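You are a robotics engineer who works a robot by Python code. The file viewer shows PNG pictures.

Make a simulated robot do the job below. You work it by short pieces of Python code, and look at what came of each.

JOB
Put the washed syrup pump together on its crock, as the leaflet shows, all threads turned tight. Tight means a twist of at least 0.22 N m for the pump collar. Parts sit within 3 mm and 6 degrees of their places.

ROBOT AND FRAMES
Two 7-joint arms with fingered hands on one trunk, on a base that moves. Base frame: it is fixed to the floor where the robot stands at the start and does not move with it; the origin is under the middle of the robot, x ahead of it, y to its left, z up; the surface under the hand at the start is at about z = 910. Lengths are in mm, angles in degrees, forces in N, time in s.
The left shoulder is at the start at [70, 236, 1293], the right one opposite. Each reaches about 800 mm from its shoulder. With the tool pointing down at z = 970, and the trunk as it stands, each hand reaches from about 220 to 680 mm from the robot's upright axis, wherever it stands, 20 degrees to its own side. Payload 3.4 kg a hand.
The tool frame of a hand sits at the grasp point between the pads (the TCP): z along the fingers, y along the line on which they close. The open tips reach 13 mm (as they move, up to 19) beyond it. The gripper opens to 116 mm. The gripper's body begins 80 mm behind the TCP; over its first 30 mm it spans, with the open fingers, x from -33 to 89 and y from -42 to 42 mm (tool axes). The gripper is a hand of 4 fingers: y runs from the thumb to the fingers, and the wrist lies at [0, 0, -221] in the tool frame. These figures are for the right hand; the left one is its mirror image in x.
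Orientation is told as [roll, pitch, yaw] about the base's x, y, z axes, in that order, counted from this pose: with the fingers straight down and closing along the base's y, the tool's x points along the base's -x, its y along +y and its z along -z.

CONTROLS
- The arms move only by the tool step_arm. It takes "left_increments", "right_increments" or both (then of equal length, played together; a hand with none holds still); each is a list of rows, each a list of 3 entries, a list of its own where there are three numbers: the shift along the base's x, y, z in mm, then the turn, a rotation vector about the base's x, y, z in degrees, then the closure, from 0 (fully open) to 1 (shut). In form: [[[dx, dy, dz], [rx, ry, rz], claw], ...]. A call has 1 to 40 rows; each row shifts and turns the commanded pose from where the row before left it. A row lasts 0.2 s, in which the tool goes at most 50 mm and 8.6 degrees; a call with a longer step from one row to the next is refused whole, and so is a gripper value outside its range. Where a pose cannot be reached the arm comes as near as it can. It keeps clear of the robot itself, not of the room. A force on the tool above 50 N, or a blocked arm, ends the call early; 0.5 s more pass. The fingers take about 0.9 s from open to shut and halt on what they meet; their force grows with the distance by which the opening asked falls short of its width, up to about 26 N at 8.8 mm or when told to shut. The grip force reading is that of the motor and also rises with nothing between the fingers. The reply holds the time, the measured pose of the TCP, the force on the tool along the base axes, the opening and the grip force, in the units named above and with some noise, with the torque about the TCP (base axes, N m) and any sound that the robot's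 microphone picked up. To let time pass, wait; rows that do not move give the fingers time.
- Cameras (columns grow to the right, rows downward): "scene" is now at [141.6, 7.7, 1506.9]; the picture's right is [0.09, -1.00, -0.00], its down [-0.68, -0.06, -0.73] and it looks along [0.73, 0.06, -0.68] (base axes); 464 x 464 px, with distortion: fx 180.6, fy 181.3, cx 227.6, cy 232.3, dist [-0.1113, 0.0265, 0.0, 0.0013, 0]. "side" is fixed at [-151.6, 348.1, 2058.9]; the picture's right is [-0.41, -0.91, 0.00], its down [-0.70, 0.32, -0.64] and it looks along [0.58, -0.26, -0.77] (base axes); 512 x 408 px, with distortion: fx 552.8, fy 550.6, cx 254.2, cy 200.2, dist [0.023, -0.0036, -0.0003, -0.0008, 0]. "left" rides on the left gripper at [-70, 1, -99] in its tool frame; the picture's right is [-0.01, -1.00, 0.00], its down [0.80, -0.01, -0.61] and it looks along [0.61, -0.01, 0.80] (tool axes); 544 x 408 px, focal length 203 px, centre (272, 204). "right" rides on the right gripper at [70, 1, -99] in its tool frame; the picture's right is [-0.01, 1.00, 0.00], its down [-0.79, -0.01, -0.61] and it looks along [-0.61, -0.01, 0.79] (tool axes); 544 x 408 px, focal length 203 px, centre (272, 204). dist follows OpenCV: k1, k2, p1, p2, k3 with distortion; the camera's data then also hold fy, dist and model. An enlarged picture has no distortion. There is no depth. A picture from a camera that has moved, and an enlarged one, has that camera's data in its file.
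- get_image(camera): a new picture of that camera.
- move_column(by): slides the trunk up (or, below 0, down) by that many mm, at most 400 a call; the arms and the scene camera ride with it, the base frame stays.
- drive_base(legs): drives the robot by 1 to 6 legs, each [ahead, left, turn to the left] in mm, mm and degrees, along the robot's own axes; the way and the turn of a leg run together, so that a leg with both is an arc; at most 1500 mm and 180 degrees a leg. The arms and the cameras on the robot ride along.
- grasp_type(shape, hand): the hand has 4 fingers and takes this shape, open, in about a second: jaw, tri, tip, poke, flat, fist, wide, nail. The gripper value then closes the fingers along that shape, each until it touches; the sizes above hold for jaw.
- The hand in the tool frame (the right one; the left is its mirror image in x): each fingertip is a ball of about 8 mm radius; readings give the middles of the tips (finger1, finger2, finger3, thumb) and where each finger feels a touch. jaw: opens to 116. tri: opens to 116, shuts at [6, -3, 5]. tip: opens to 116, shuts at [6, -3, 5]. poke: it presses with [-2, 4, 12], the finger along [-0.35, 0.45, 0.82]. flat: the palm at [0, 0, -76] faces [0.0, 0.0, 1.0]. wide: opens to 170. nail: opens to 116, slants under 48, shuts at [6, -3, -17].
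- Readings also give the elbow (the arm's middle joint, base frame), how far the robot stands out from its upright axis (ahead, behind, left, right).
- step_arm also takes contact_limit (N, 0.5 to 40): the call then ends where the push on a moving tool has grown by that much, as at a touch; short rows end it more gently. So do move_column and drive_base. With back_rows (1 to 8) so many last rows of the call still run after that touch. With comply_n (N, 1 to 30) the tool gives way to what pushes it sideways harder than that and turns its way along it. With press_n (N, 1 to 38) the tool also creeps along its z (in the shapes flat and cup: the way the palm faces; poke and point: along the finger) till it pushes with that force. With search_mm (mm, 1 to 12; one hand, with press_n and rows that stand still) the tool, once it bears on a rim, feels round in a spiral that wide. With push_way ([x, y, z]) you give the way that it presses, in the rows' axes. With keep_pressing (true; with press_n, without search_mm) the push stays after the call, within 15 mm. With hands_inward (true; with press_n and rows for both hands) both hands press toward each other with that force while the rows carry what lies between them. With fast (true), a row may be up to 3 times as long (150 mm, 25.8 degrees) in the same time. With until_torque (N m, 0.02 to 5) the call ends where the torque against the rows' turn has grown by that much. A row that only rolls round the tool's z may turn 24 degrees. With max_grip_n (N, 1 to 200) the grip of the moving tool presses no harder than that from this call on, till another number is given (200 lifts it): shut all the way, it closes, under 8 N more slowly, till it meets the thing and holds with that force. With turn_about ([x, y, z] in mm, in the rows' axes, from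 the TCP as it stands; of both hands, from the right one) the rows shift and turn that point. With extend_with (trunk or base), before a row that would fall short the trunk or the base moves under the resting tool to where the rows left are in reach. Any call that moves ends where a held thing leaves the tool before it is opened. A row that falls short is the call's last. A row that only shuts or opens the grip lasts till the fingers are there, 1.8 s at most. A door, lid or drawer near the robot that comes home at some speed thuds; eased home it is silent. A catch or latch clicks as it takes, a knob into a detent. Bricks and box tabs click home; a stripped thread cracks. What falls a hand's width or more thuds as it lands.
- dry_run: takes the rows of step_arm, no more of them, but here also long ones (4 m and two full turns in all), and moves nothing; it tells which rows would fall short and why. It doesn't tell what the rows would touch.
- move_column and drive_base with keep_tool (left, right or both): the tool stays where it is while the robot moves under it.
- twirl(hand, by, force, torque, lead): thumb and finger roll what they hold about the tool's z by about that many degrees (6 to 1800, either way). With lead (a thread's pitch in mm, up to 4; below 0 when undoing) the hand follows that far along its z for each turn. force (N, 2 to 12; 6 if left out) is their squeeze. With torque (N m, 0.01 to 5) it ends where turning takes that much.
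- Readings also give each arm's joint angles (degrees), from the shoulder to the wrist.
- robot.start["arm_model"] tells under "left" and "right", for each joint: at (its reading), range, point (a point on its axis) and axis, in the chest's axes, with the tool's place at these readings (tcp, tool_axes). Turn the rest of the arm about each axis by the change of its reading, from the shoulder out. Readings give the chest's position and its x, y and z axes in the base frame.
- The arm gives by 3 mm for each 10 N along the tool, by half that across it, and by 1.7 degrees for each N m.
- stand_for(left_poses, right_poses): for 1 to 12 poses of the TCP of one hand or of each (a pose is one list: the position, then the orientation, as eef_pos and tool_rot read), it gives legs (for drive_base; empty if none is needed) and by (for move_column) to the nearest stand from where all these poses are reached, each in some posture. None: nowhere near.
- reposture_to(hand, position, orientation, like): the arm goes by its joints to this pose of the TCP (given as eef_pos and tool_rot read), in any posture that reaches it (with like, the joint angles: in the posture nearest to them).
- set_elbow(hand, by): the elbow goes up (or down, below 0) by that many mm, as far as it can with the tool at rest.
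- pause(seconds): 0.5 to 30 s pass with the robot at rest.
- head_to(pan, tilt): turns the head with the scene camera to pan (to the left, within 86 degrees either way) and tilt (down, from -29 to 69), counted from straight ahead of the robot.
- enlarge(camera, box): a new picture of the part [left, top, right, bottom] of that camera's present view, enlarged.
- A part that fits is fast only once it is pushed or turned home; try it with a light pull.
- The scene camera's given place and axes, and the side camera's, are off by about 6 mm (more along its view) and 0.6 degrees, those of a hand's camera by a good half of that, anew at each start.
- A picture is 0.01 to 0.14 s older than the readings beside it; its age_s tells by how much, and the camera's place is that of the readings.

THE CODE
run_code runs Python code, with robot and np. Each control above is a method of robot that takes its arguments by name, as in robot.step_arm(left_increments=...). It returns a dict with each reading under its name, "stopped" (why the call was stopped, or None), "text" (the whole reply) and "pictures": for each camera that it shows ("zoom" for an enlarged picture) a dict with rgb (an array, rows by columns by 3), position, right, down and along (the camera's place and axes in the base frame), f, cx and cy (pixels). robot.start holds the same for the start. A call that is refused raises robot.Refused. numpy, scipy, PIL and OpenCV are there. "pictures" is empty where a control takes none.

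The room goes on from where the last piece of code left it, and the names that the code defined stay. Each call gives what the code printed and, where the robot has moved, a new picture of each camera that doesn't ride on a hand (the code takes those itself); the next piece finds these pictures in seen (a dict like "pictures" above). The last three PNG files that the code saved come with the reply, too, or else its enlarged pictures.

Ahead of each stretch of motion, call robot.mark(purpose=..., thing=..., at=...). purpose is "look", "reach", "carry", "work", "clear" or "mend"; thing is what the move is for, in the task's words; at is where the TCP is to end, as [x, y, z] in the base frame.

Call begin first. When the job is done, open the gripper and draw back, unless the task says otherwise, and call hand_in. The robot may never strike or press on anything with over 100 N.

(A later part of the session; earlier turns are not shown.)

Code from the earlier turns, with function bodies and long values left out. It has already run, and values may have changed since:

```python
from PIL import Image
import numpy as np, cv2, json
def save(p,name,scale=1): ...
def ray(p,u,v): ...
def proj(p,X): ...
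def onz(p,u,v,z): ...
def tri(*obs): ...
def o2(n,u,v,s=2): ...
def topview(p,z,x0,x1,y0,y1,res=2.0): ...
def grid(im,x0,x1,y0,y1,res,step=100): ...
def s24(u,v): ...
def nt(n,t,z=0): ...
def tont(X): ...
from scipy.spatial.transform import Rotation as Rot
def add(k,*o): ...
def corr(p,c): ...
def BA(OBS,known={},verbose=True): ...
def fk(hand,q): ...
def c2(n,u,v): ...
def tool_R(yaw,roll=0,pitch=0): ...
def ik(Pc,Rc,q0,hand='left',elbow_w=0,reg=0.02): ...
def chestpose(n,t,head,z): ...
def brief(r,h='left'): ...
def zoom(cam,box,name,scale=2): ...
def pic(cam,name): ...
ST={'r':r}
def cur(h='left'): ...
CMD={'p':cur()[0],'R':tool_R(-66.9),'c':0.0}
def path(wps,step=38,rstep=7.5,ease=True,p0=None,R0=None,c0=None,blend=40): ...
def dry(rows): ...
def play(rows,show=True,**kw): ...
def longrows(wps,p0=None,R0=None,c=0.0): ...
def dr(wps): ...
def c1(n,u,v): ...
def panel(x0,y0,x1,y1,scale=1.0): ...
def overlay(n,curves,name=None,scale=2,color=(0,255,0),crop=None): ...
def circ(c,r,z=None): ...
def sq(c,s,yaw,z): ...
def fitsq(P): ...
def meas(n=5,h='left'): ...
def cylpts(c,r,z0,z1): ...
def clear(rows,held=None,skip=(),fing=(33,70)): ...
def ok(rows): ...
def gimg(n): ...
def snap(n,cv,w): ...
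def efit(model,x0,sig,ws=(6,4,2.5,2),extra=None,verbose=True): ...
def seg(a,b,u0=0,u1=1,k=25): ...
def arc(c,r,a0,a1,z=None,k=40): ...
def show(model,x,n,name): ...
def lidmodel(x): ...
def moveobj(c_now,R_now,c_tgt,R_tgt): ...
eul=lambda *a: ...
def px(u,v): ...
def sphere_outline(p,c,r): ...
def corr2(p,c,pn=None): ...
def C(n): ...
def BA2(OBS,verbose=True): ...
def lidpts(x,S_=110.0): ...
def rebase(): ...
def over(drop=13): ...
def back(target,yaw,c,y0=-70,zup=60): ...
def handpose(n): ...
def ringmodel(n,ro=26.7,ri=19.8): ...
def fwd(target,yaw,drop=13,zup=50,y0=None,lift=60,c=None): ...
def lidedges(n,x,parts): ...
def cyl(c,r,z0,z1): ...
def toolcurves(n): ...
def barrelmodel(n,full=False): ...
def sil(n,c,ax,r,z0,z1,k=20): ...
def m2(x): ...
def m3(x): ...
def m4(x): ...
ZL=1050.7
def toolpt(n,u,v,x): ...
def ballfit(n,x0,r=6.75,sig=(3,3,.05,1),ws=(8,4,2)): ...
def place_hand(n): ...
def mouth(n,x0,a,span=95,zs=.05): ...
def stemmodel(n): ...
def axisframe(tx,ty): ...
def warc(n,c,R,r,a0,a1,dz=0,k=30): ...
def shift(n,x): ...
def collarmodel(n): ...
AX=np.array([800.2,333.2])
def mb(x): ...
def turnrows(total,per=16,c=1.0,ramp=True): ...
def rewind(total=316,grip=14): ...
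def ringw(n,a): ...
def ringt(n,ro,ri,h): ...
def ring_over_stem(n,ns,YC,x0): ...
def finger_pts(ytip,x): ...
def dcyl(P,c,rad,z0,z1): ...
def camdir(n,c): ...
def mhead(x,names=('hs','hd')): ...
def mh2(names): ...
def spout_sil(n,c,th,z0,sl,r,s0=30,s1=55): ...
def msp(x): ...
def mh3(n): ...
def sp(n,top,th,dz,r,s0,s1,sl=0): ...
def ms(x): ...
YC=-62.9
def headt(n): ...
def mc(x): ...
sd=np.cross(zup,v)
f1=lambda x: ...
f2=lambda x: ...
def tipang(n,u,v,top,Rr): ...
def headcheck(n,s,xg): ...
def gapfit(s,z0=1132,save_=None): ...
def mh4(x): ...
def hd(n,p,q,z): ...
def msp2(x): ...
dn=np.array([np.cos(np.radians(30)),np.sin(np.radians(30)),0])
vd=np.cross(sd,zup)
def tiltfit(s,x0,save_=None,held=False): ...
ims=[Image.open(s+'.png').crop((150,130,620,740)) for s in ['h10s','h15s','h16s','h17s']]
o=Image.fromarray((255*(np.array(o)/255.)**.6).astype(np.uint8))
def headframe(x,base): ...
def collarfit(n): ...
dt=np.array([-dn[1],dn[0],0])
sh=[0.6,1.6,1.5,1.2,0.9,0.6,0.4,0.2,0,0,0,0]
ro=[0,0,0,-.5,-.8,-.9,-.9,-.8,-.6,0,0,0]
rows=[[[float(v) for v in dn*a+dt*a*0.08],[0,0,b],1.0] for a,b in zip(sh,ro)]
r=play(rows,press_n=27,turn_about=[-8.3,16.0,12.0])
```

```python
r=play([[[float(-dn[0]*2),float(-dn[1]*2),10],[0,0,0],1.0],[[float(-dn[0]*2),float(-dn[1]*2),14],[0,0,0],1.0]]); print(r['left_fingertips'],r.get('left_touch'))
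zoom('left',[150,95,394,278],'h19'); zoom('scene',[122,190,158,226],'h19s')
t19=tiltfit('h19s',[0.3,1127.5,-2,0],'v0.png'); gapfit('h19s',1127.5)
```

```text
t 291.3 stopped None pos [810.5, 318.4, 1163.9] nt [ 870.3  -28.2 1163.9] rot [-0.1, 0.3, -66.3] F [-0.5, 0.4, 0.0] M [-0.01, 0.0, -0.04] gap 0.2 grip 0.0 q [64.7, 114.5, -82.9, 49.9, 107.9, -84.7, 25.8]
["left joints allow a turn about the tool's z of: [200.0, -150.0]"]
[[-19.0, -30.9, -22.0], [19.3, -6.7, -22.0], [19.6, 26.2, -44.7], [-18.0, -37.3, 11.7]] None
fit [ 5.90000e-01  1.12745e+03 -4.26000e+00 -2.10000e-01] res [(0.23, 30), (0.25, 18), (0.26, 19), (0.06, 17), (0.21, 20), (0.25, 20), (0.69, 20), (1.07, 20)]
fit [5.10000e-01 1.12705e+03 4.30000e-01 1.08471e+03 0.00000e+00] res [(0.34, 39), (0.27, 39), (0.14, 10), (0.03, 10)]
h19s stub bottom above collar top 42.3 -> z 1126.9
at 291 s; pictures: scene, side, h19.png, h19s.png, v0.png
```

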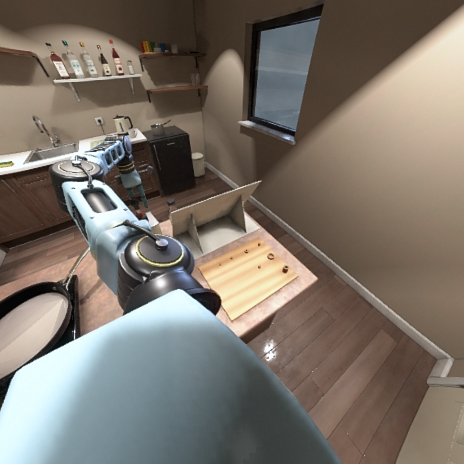

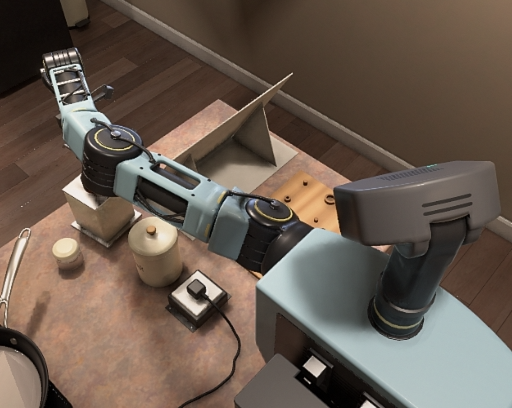

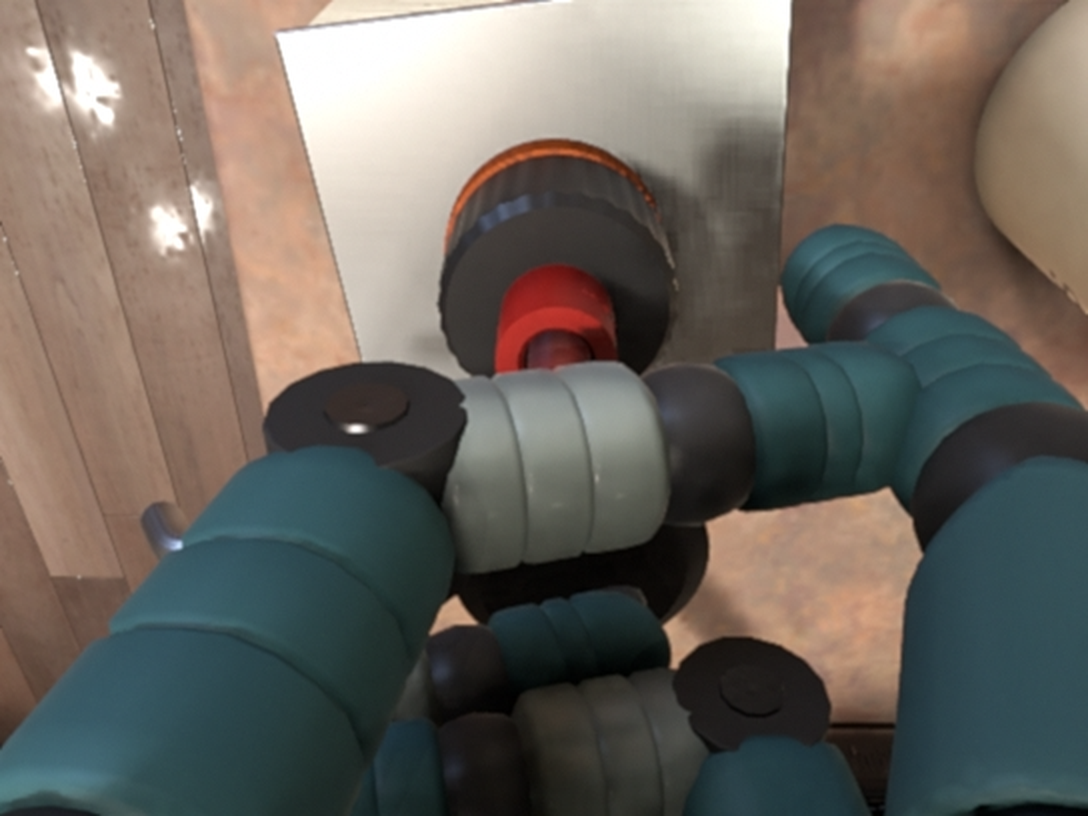

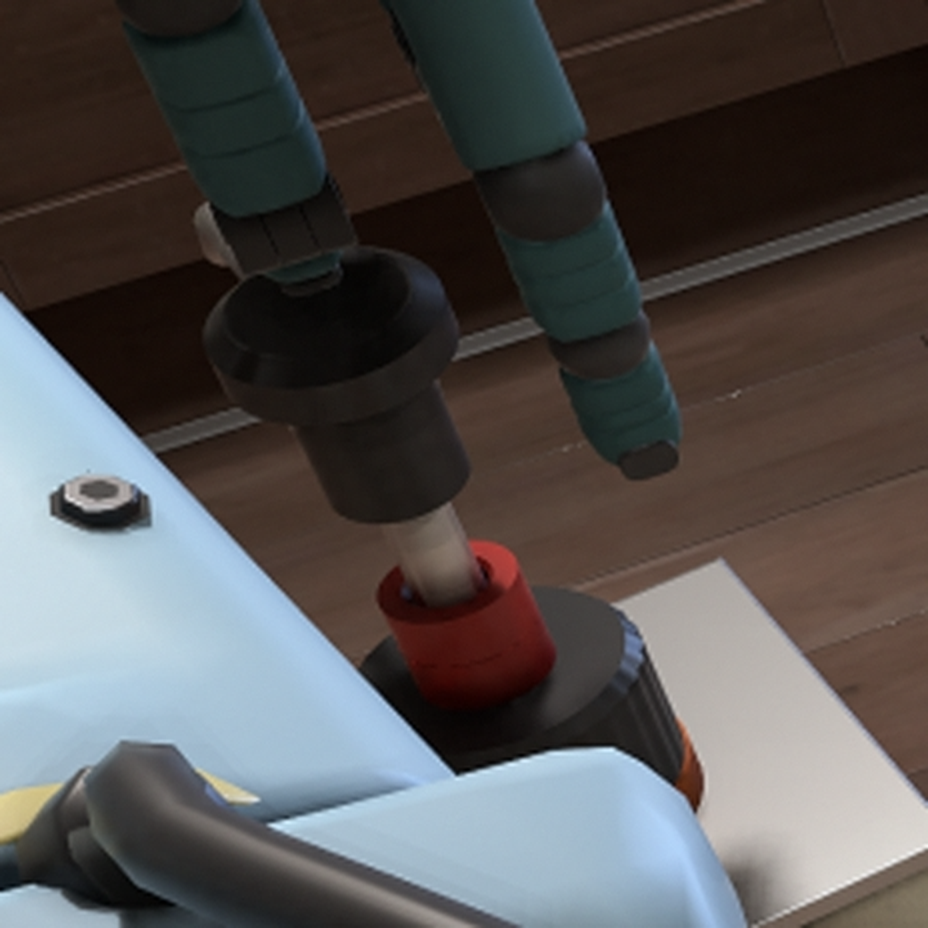

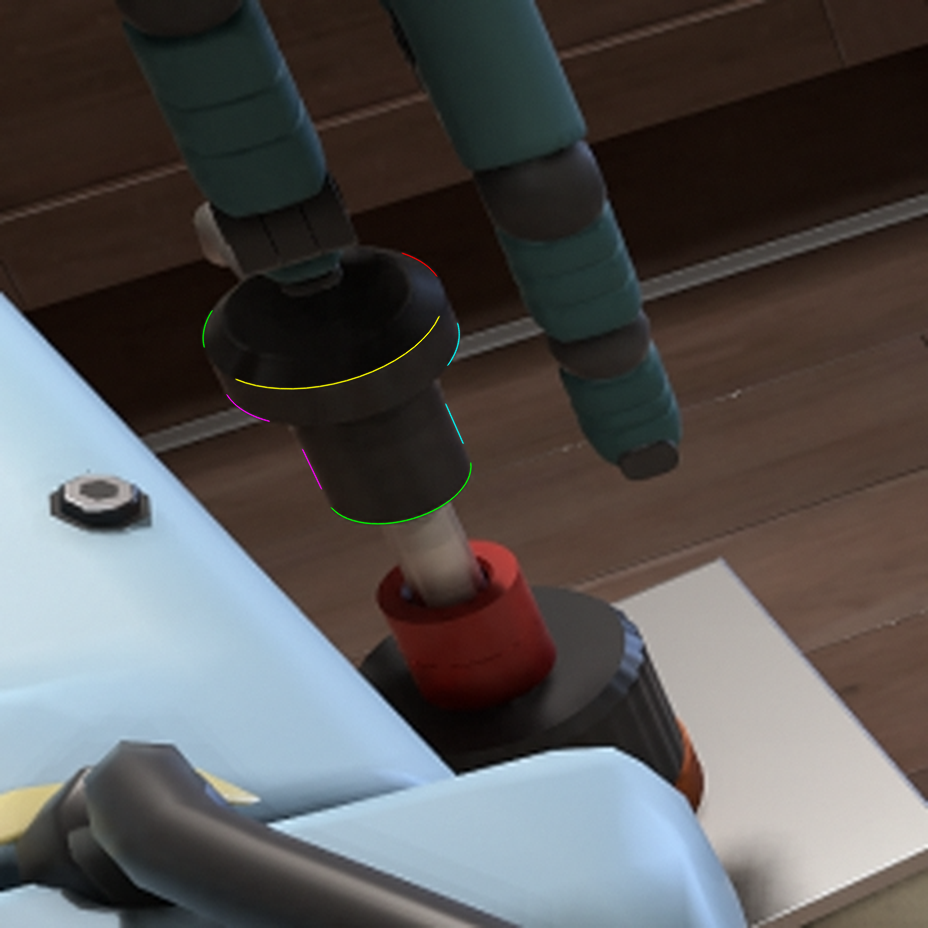

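```python
zoom('scene',[122,190,158,226],'h20s'); zoom('left',[150,130,330,265],'h20')
t20=tiltfit('h20s',t19)
n='h19'; xc=collarfit(n); R,top=headframe(t20,xc); top[2]+=xc[2]
print(np.round(tipang(n,159,502,top,R@np.diag([1,-1,-1.])),1), ST['r']['time'])
```

```text
fit [ 5.90000e-01  1.12745e+03 -4.26000e+00 -2.20000e-01] res [(0.22, 30), (0.28, 18), (0.28, 19), (0.17, 16), (0.2, 20), (0.27, 20), (0.66, 20), (1.1, 20)]
fit [8.0143e+02 3.3439e+02 6.6000e-01] res [(0.55, 47), (0.16, 39)]
[33.6 74.3] 291.3
at 291 s; pictures: h20s.png, h20.png
```

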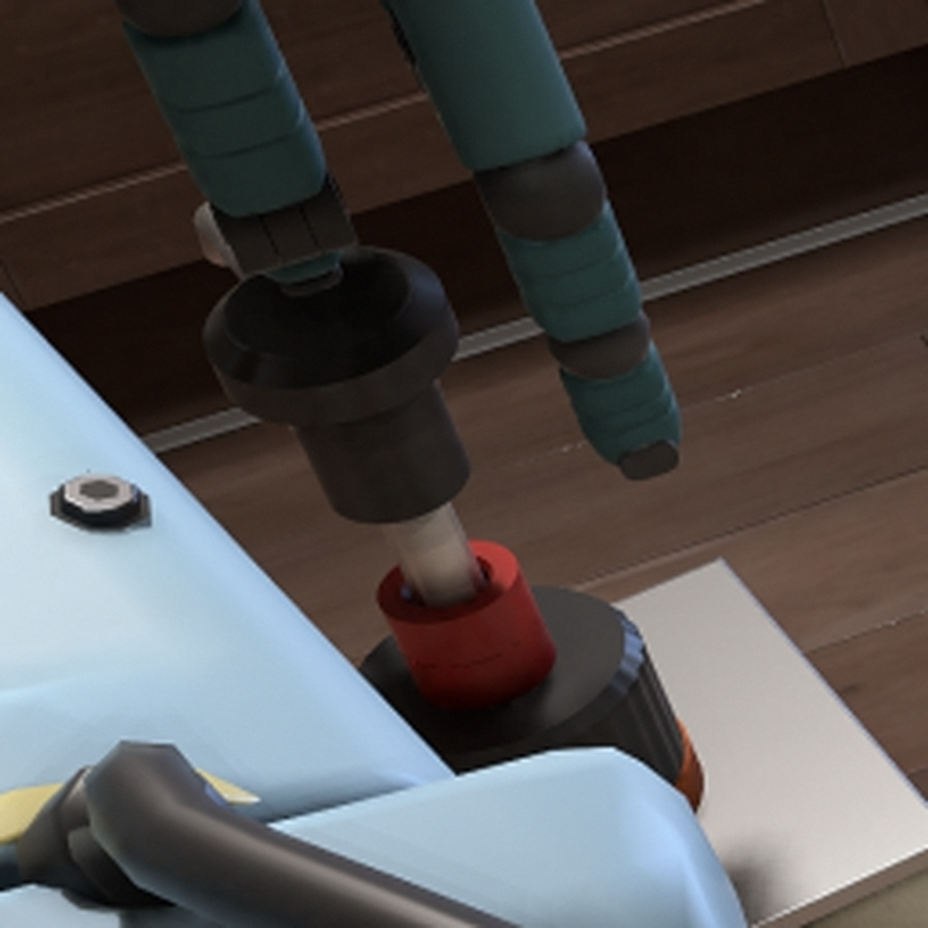

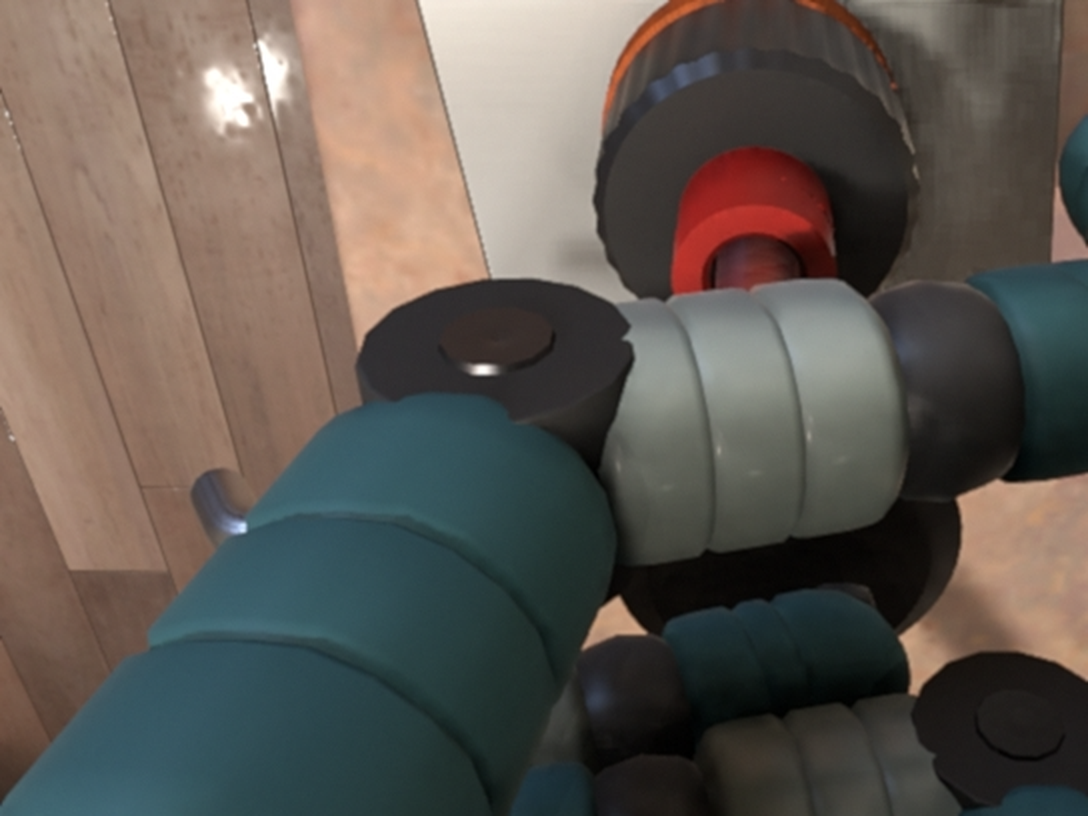

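```python
robot.mark(purpose='mend',thing='pump head',at=[800.5,333.0,1162.5])
rebase(); R1=tool_R(-58)
rows=path([(CMD['p']+[0,0,8],None,1.0),(np.array([798.5,331.5,1194.]),R1,1.0)],step=22,blend=6)
if ok(rows):
    r=play(rows)
    r=robot.grasp_type(shape='jaw',hand='left'); ST['r']=r; brief(r); print(r['left_fingertips']); CMD['c']=0.0
    zoom('left',[170,95,374,248],'h21'); zoom('scene',[122,190,158,226],'h21s')
```

```text
4 every row is in reach
t 292.8 stopped None pos [798.7, 330.5, 1192.7] nt [ 864.3  -12.4 1192.7] rot [0.1, 0.0, -58.2] F [0.6, 0.0, 0.9] M [0.02, 0.02, 0.01] gap 0.2 grip 0.0 q [63.2, 119.3, -78.8, 53.4, 107.7, -87.5, 33.7]
["left joints allow a turn about the tool's z of: [200.0, -140.0]"]
t 293.7 stopped None pos [798.6, 330.5, 1192.7] nt [ 864.2  -12.3 1192.7] rot [0.1, 0.0, -58.2] F [-0.5, -0.3, 0.3] M [0.02, 0.0, 0.01] gap 113.0 grip 0.0 q [63.2, 119.2, -78.8, 53.4, 107.7, -87.5, 33.7]
[[-18.9, 50.6, 9.0], [19.7, 49.6, 9.1], [19.3, -42.4, 10.2], [-18.0, -65.3, 4.9]]
at 294 s; pictures: scene, side, h21.png, h21s.png
```

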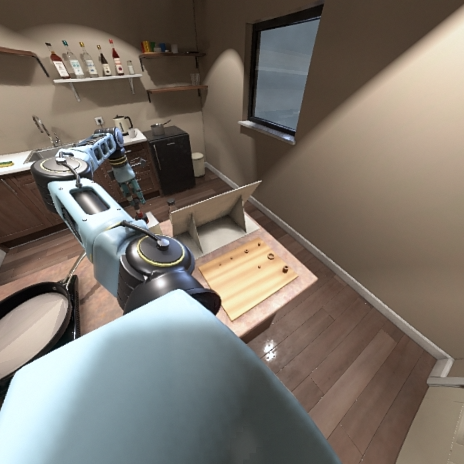

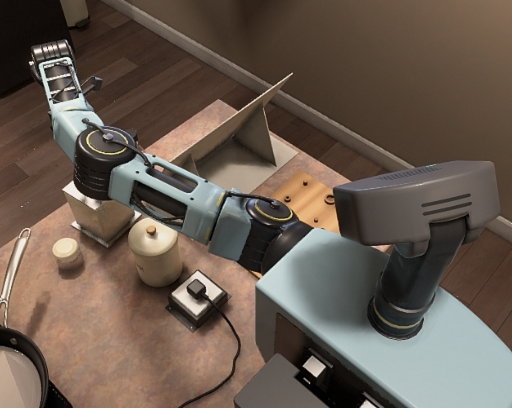

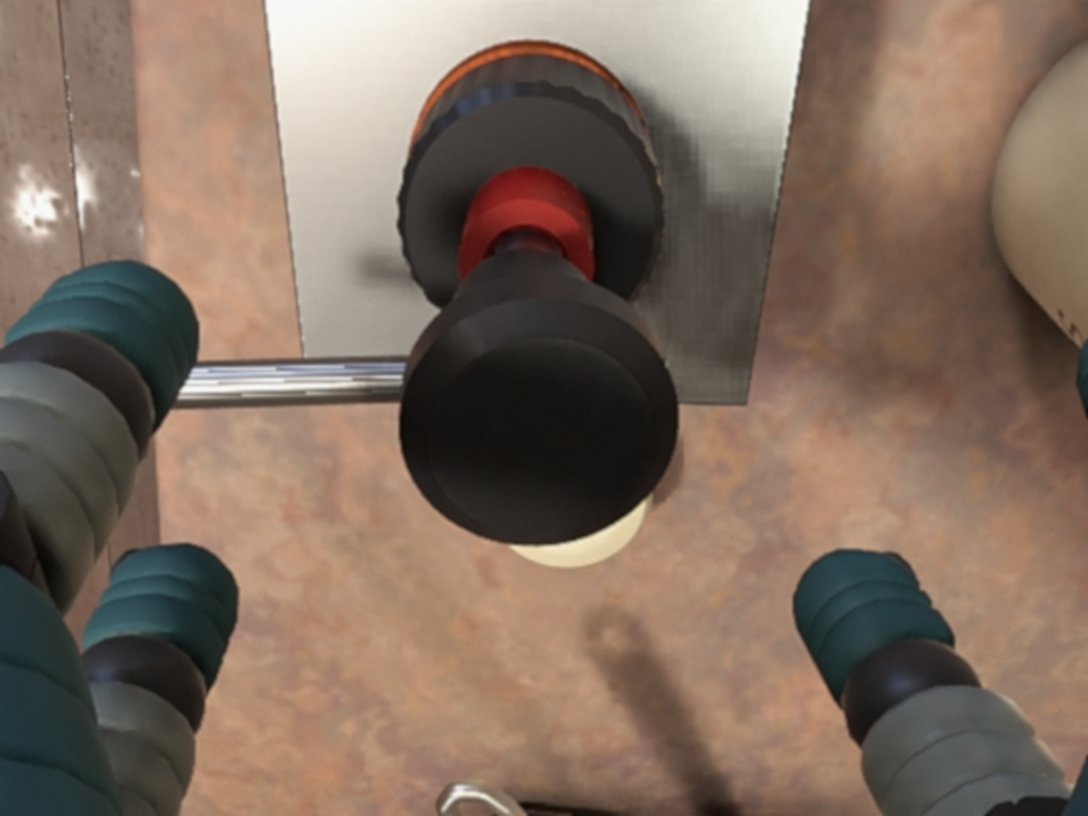

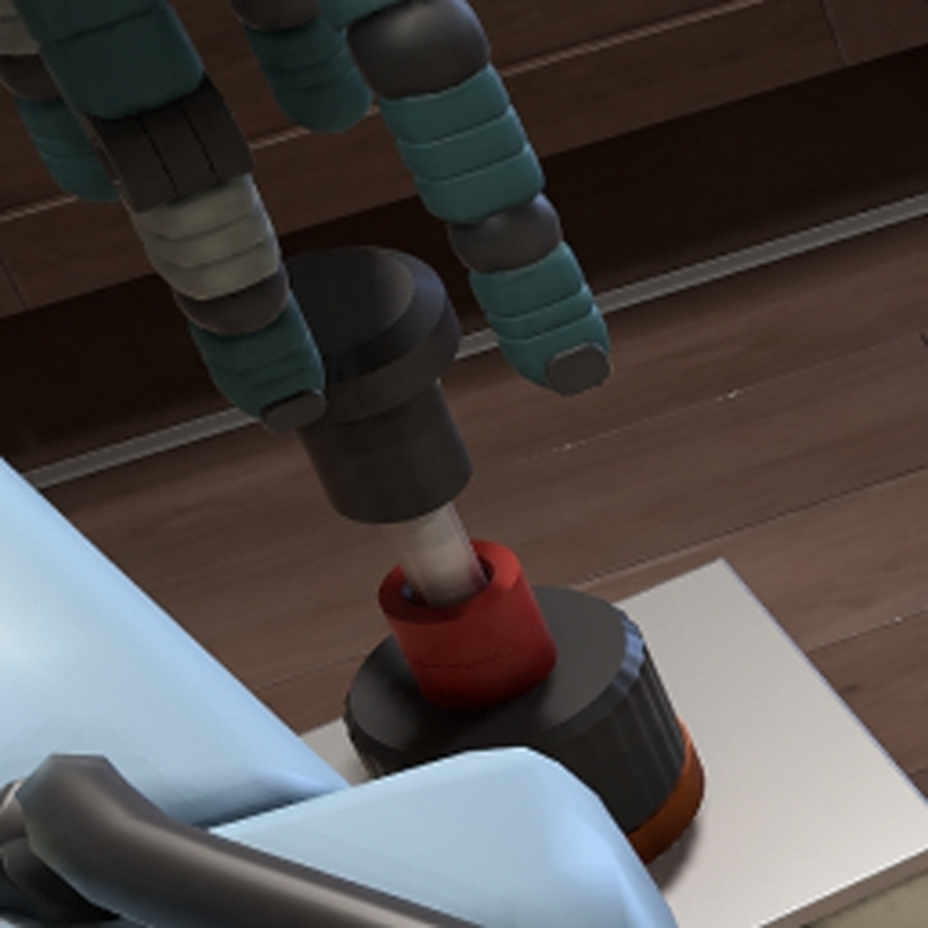

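```python
def headfull(n,x0,save_=None,s0=23,s1=45):
    ph,Rh=handpose(n); yaw=np.degrees(np.arctan2(-Rh[1,0],-Rh[0,0]))
    def frame(x):
        R=Rot.from_rotvec(np.radians(x[3])*dt-np.radians(x[4])*dn).as_matrix(); return R,np.array(x[:3])
    def m(x):
        R,c=frame(x)
        def A(r,a1,a2,z,k=20): return (n,c+arc([0,0,0],r,yaw+a1,yaw+a2,-z,k=k)@R.T)
        d=R@np.array([np.cos(np.radians(x[5])),np.sin(np.radians(x[5])),0])
        return [A(19,85,125,3.07),A(19,-125,-85,3.07),A(19,150,210,3.07),A(19,-50,50,3.07),A(15,-80,60,0),A(19,38,65,11),A(19,-65,-38,11),A(12,-65,65,39.1,30)]+sil(n,c-R[:,2]*19.9,d,3.44,s0,s1)
    x=efit(m,x0,[3,3,3,5,5,5],ws=(8,5,3,2))
    if save_: show(m,x,n,save_)
    print('top in tool',(Rh.T@(x[:3]-ph)).round(2),'hand',ph.round(1))
    return x
x21=headfull('h21',[799.3,332,1166.7,-4,0,33.5],'v0.png')
n='h21'
def mc(x):
    c=np.array([x[0],x[1],0]); return [(n,arc(c,25.6,-58-100,-58+100,1082.8+x[2],k=60)),(n,arc(c,26.2,-58-55,-58+55,ZL+1+x[2]))]
xc=efit(mc,[800.8,332.9,0],[3,3,1],ws=(10,6,4,2)); d=np.array([x21[0]-xc[0],x21[1]-xc[1],0]); print('top off axis n,t',(d@dn).round(2),(d@dt).round(2))
for pts in [[(265,2),(303,356)],[(810,2),(747,404)]]:
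    A,B=[onz(*c2(n,u,v),ZL) for u,v in pts]; d=B-A; print('lid edge',round(np.degrees(np.arctan2(d[1],d[0]))-90,1))
```

```text
fit [ 7.98410e+02  3.31390e+02  1.16649e+03 -4.22000e+00  2.40000e-01
  3.24800e+01] res [(0.05, 20), (0.05, 20), (0.03, 20), (0.15, 16), (0.36, 12), (0.22, 19), (0.52, 12), (0.14, 21), (0.05, 20), (0.12, 20)]
top in tool [ 2.63  1.37 25.52] hand [ 798.6  328.5 1192. ]
fit [801.5  331.46   0.89] res [(0.65, 52), (0.26, 40)]
top off axis n,t -2.71 1.47
lid edge 30.6
lid edge 31.0
at 294 s; pictures: v0.png
```

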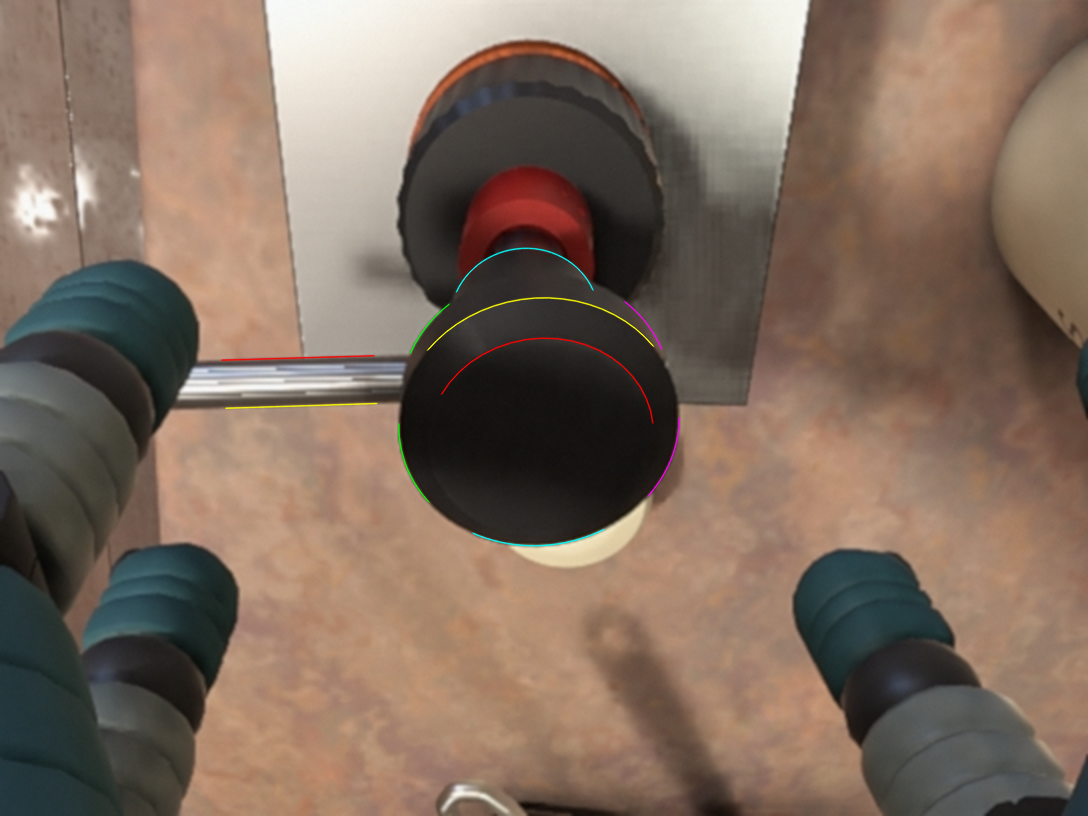

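```python
ph,Rh=handpose('h21'); d=Rh@np.array([1.8,1.4,0]); rebase()
rows=[[[float(d[0]*.6),float(d[1]*.6),-10],[0,0,0],0.25],[[float(d[0]*.4),float(d[1]*.4),-12],[0,0,0],0.5],[[0,0,-7.5],[0,0,0],0.64]]
r=play(rows); print(r['left_fingertips'])
zoom('left',[170,95,374,248],'h22')
x22=headfull('h22',x21,s1=32); ph,Rh=handpose('h22'); q=Rh.T@(x22[:3]-ph)
if not r['stopped'] and abs(q[0]-.5)<1.6 and abs(q[1])<1.8 and abs(q[2]+3.5)<2:
    r=play([[[0,0,0],[0,0,0],1.0]],max_grip_n=10); print(r['left_fingertips'],r.get('left_touch'))
    zoom('left',[170,95,374,248],'h23'); zoom('scene',[122,190,158,226],'h23s')
    t23=tiltfit('h23s',t20,held=True)
```

```text
t 295.0 stopped None pos [798.6, 332.5, 1165.2] nt [ 865.   -10.5 1165.2] rot [0.1, 0.0, -58.2] F [0.5, 0.1, 0.0] M [0.01, -0.01, -0.02] gap 46.5 grip 4.5 q [66.1, 118.5, -84.8, 53.8, 108.5, -83.7, 33.5]
["left joints allow a turn about the tool's z of: [200.0, -140.0]"]
[[-18.8, 30.9, 5.9], [19.1, 33.6, 5.6], [19.3, -31.9, 5.0], [-17.4, -30.8, 4.6]]
fit [ 7.96820e+02  3.31570e+02  1.16725e+03 -4.21000e+00  4.00000e-02
  3.24500e+01] res [(0.02, 20), (0.24, 20), (0.26, 20), (0.17, 15), (0.16, 7), (0.04, 20), (0.23, 18), (0.48, 30), (0.08, 20), (0.47, 12)]
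top in tool [ 0.99  0.14 -3.7 ] hand [ 797.2  330.7 1163.5]
t 296.9 stopped None pos [798.8, 332.6, 1164.8] nt [ 865.2  -10.5 1164.8] rot [0.1, 0.0, -58.2] F [0.1, 0.4, 0.7] M [0.01, 0.03, -0.04] gap 17.4 grip 9.7 q [66.1, 118.5, -84.9, 53.8, 108.5, -83.6, 33.5]
["left joints allow a turn about the tool's z of: [200.0, -140.0]"]
[[-19.4, 15.3, 3.5], [18.5, 15.7, 3.7], [19.1, -14.7, 3.3], [-19.6, -14.4, 4.0]] [[-15.1, 11.6, 4.4], [15.2, 12.2, 3.4], [14.9, -11.3, 4.2], [-15.8, -9.6, 3.0]]
fit [ 3.40000e-01  1.12818e+03 -3.87000e+00 -5.70000e-01] res [(0.28, 30), (0.12, 15), (0.29, 18), (0.24, 16), (1.4, 8), (0.23, 20)]
at 297 s; pictures: scene, side, h22.png, h23.png, h23s.png
```

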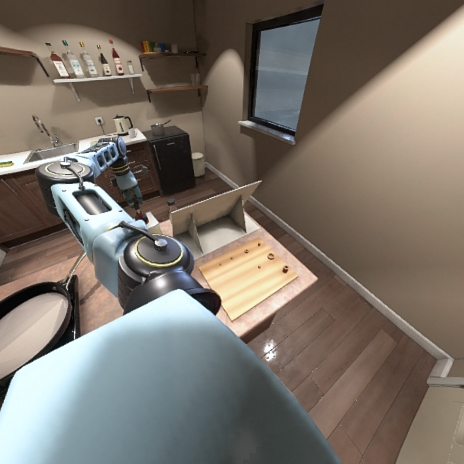

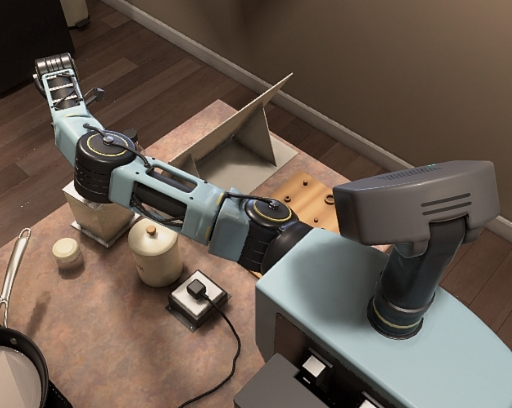

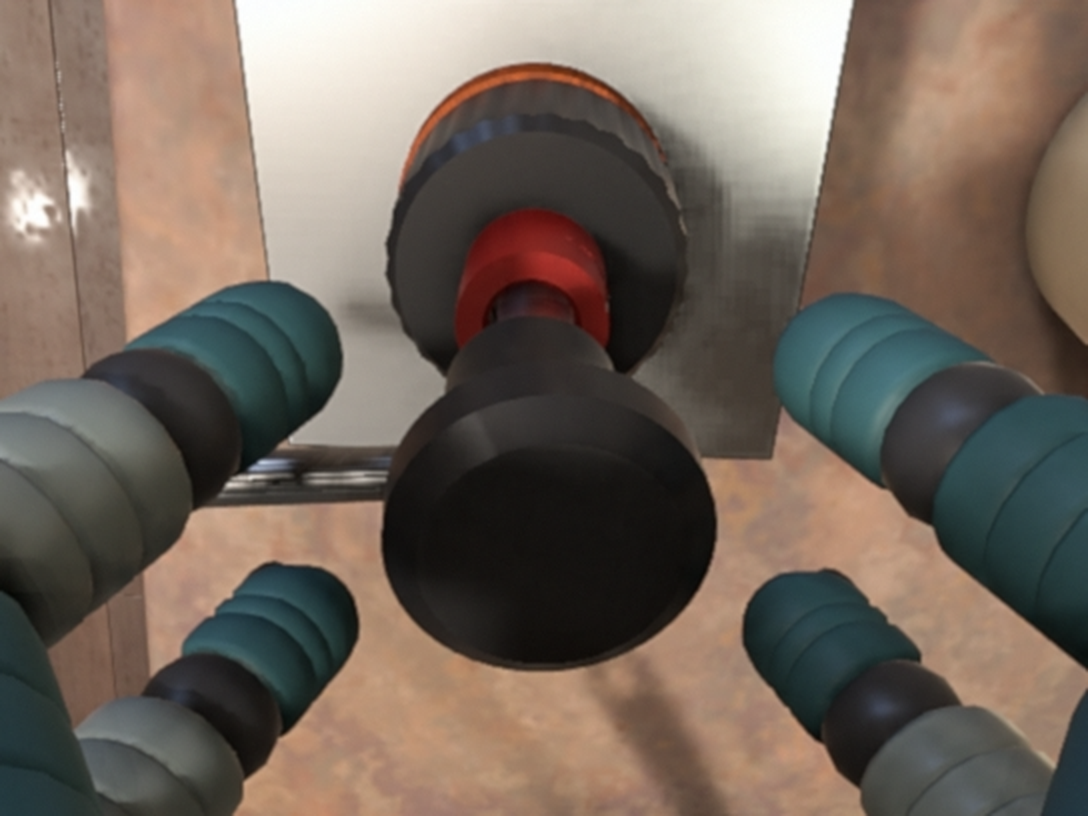

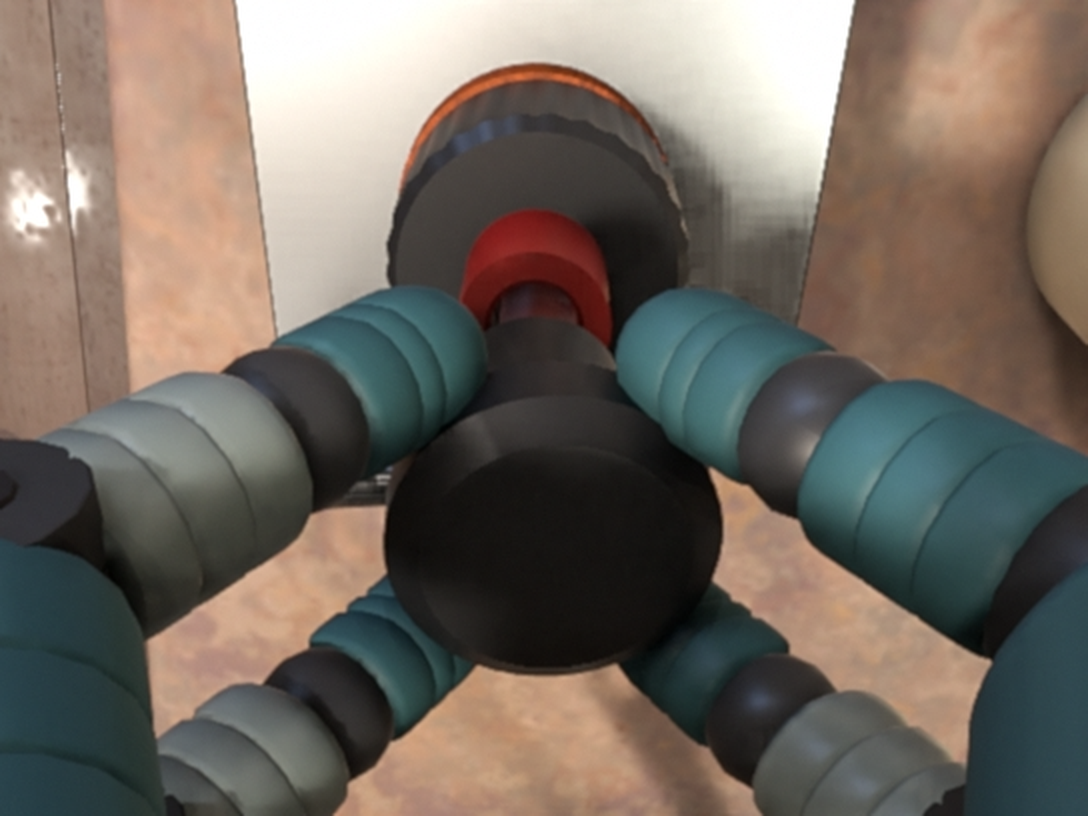

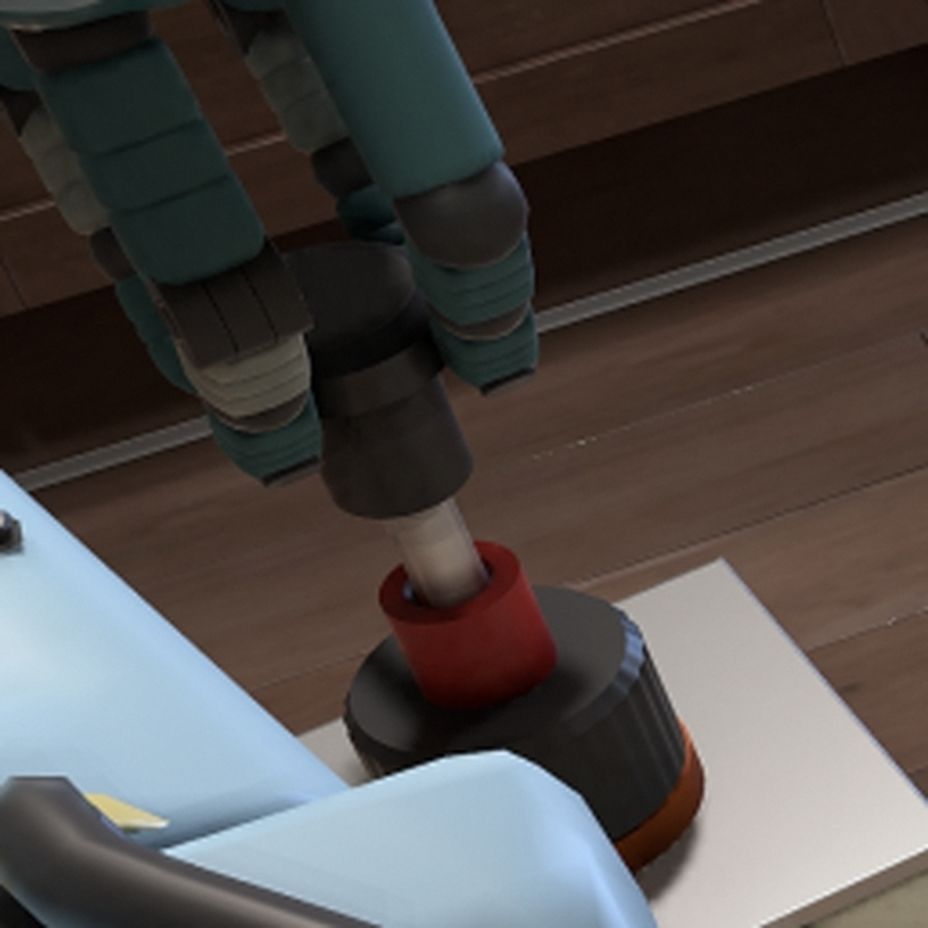

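```python
rv=dt*5.0+np.array([0,0,-1.6])
rows=[[[0,0,0],[float(v) for v in rv*k],1.0] for k in (.3,.4,.3)]
r=play(rows,turn_about=[float(dn[0]*2),float(dn[1]*2),-29.0]); rebase(); print(r['left_fingertips'],r.get('left_touch'))
zoom('left',[170,95,374,248],'h24'); zoom('scene',[122,190,158,226],'h24s')
t24=tiltfit('h24s',[0.3,1128,-1,0],'v0.png',held=True)
m=headt('h24'); xg=efit(m,[0.8,0,-3.7,0,0],[2,2,2,5,5],ws=(8,5,3,2)); a,c,Rr=toolcurves('h24')(xg); ax=-Rr[:,2]; print('top',c.round(1),'lean n,t',np.degrees(ax@dn).round(1),np.degrees(ax@dt).round(1))
```

```text
t 298.2 stopped None pos [799.6, 334.8, 1163.0] nt [ 866.8   -8.8 1163. ] rot [-4.8, -0.1, -59.9] F [0.7, -0.2, 0.3] M [-0.02, 0.0, 0.0] gap 17.4 grip 10.2 q [66.2, 111.5, -84.3, 40.2, 110.3, -90.2, 25.3]
["left joints allow a turn about the tool's z of: [190.0, -150.0]"]
[[-19.4, 15.3, 3.5], [18.5, 15.7, 3.7], [19.1, -14.7, 3.3], [-19.6, -14.4, 4.0]] [[-15.2, 12.3, 2.9], [15.8, 11.5, 3.7], [15.0, -11.6, 2.7], [-14.3, -9.8, 3.2]]
fit [ 1.24000e+00  1.12818e+03 -1.55000e+00  1.40000e-01] res [(0.23, 30), (0.3, 13), (0.18, 18), (0.14, 18), (1.79, 15), (0.42, 20)]
fit [ 0.39 -0.71 -5.39 -5.92 -0.2 ] res [(0.03, 25), (0.24, 25), (0.24, 25), (0.22, 16), (0.23, 13), (0.12, 4), (0.15, 18)]
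top [ 799.9  334.1 1167.7] lean n,t -1.1 0.3
at 298 s; pictures: scene, side, h24.png, h24s.png, v0.png
```

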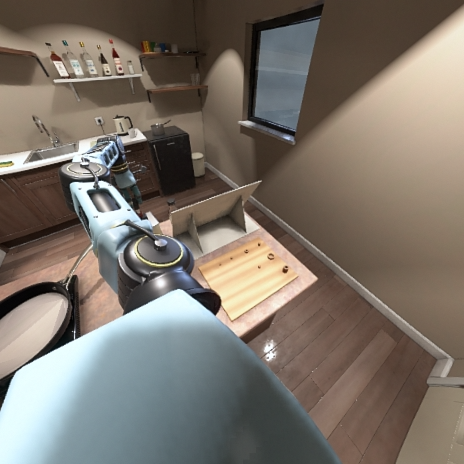

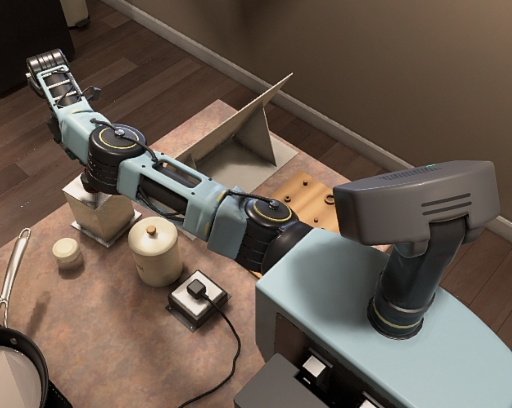

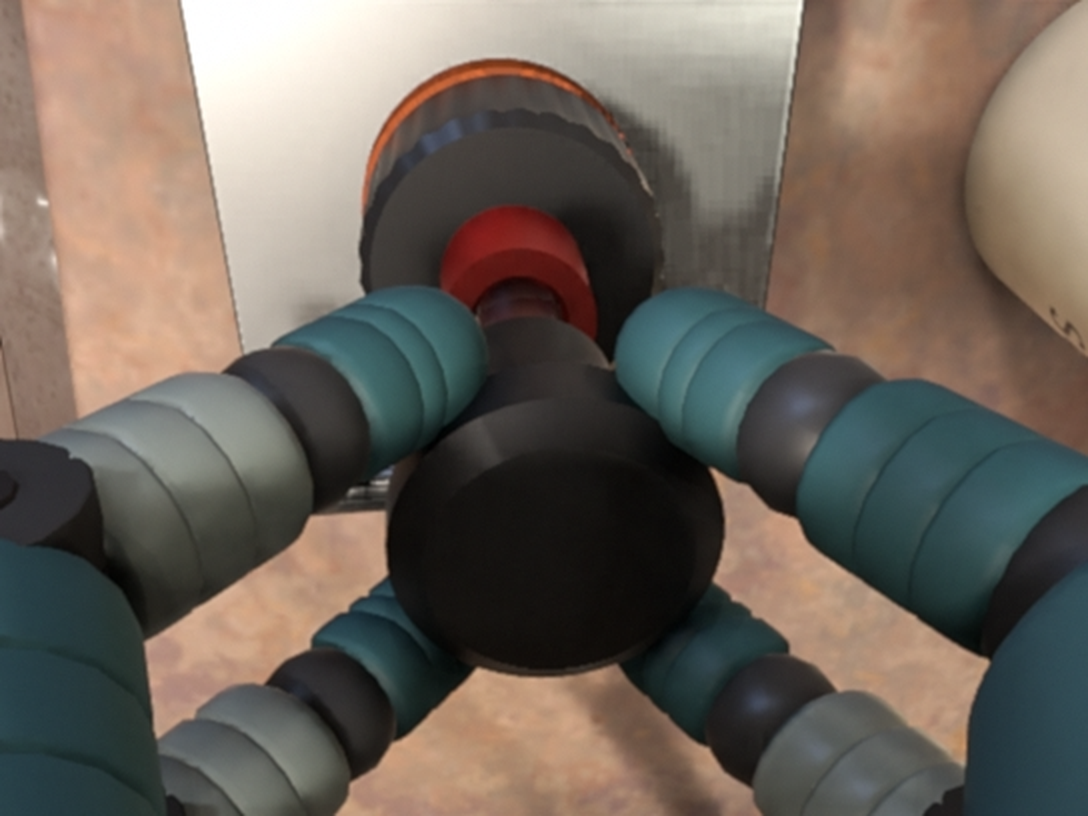

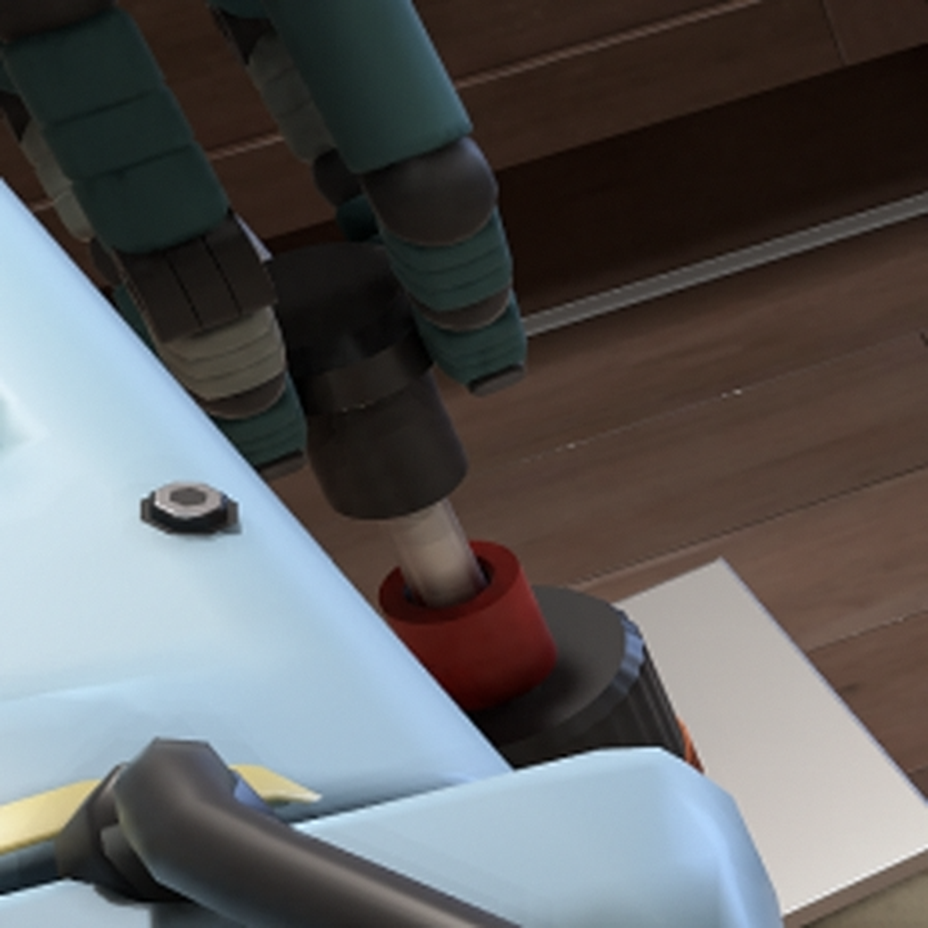

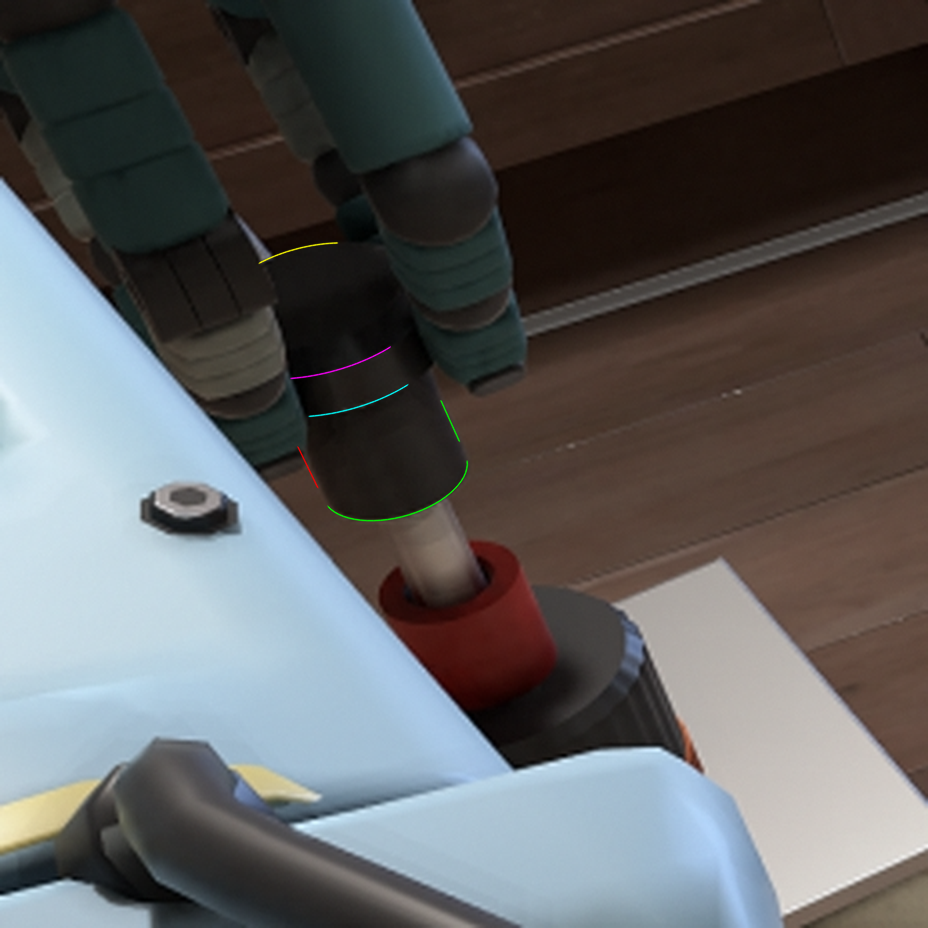

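```python
rv=dt*2.8+np.array([0,0,-1.5])
rows=[[[float(dn[0]*.4-dt[0]*.3),float(dn[1]*.4-dt[1]*.3),0],[float(v) for v in rv*.5],1.0]]*2
if ok(rows):
    r=play(rows,turn_about=[0,0,-29.0]); rebase()
    zoom('left',[170,95,374,248],'h25')
    m=headt('h25'); xg=efit(m,xg,[2,2,2,5,5],ws=(8,5,3,2)); a,c,Rr=toolcurves('h25')(xg); ax=-Rr[:,2]; print('top',c.round(1),'lean n,t',np.degrees(ax@dn).round(1),np.degrees(ax@dt).round(1))
    robot.mark(purpose='clear',thing='pump head',at=[797.0,331.0,1200.0])
    r=play([[[0,0,0],[0,0,0],0.5]])
    zoom('left',[170,95,374,248],'h26'); zoom('scene',[122,190,158,226],'h26s')
    x26=headfull('h26',[800,333.5,1167,-1,0,32.5],'v0.png',s1=36)
```

```text
2 every row is in reach
t 299.9 stopped None pos [803.8, 334.6, 1163.8] nt [ 870.6  -10.6 1163.8] rot [-7.4, -0.1, -61.5] F [-0.4, 0.8, -0.4] M [0.03, -0.05, 0.02] gap 17.3 grip 9.9 q [65.1, 104.9, -82.2, 27.5, 109.9, -94.9, 18.3]
["left joints allow a turn about the tool's z of: [190.0, -150.0]"]
fit [ 0.3  -0.92 -5.57 -7.02  0.3 ] res [(0.02, 25), (0.29, 25), (0.23, 25), (0.18, 17), (0.27, 10), (0.21, 9), (0.16, 18)]
top [ 802.2  334.4 1168.5] lean n,t 0.4 -0.2
t 301.2 stopped None pos [803.4, 334.4, 1164.0] nt [ 870.2  -10.7 1164. ] rot [-7.5, -0.1, -61.5] F [-0.4, 0.1, 0.7] M [0.0, 0.0, -0.04] gap 58.0 grip 0.1 q [65.1, 104.8, -82.2, 27.5, 109.9, -95.0, 18.3]
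["left joints allow a turn about the tool's z of: [190.0, -150.0]"]
fit [ 7.98720e+02  3.33050e+02  1.16766e+03 -1.51000e+00  1.30000e-01
  3.02400e+01] res [(0.24, 20), (0.01, 20), (0.23, 20), (0.2, 16), (0.04, 7), (0.24, 20), (0.02, 18), (0.29, 27), (0.0, 20), (0.01, 20)]
top in tool [ 0.76 -4.14 -4.16] hand [ 802.2  334.1 1163. ]
at 301 s; pictures: scene, side, h26.png, h26s.png, v0.png
```

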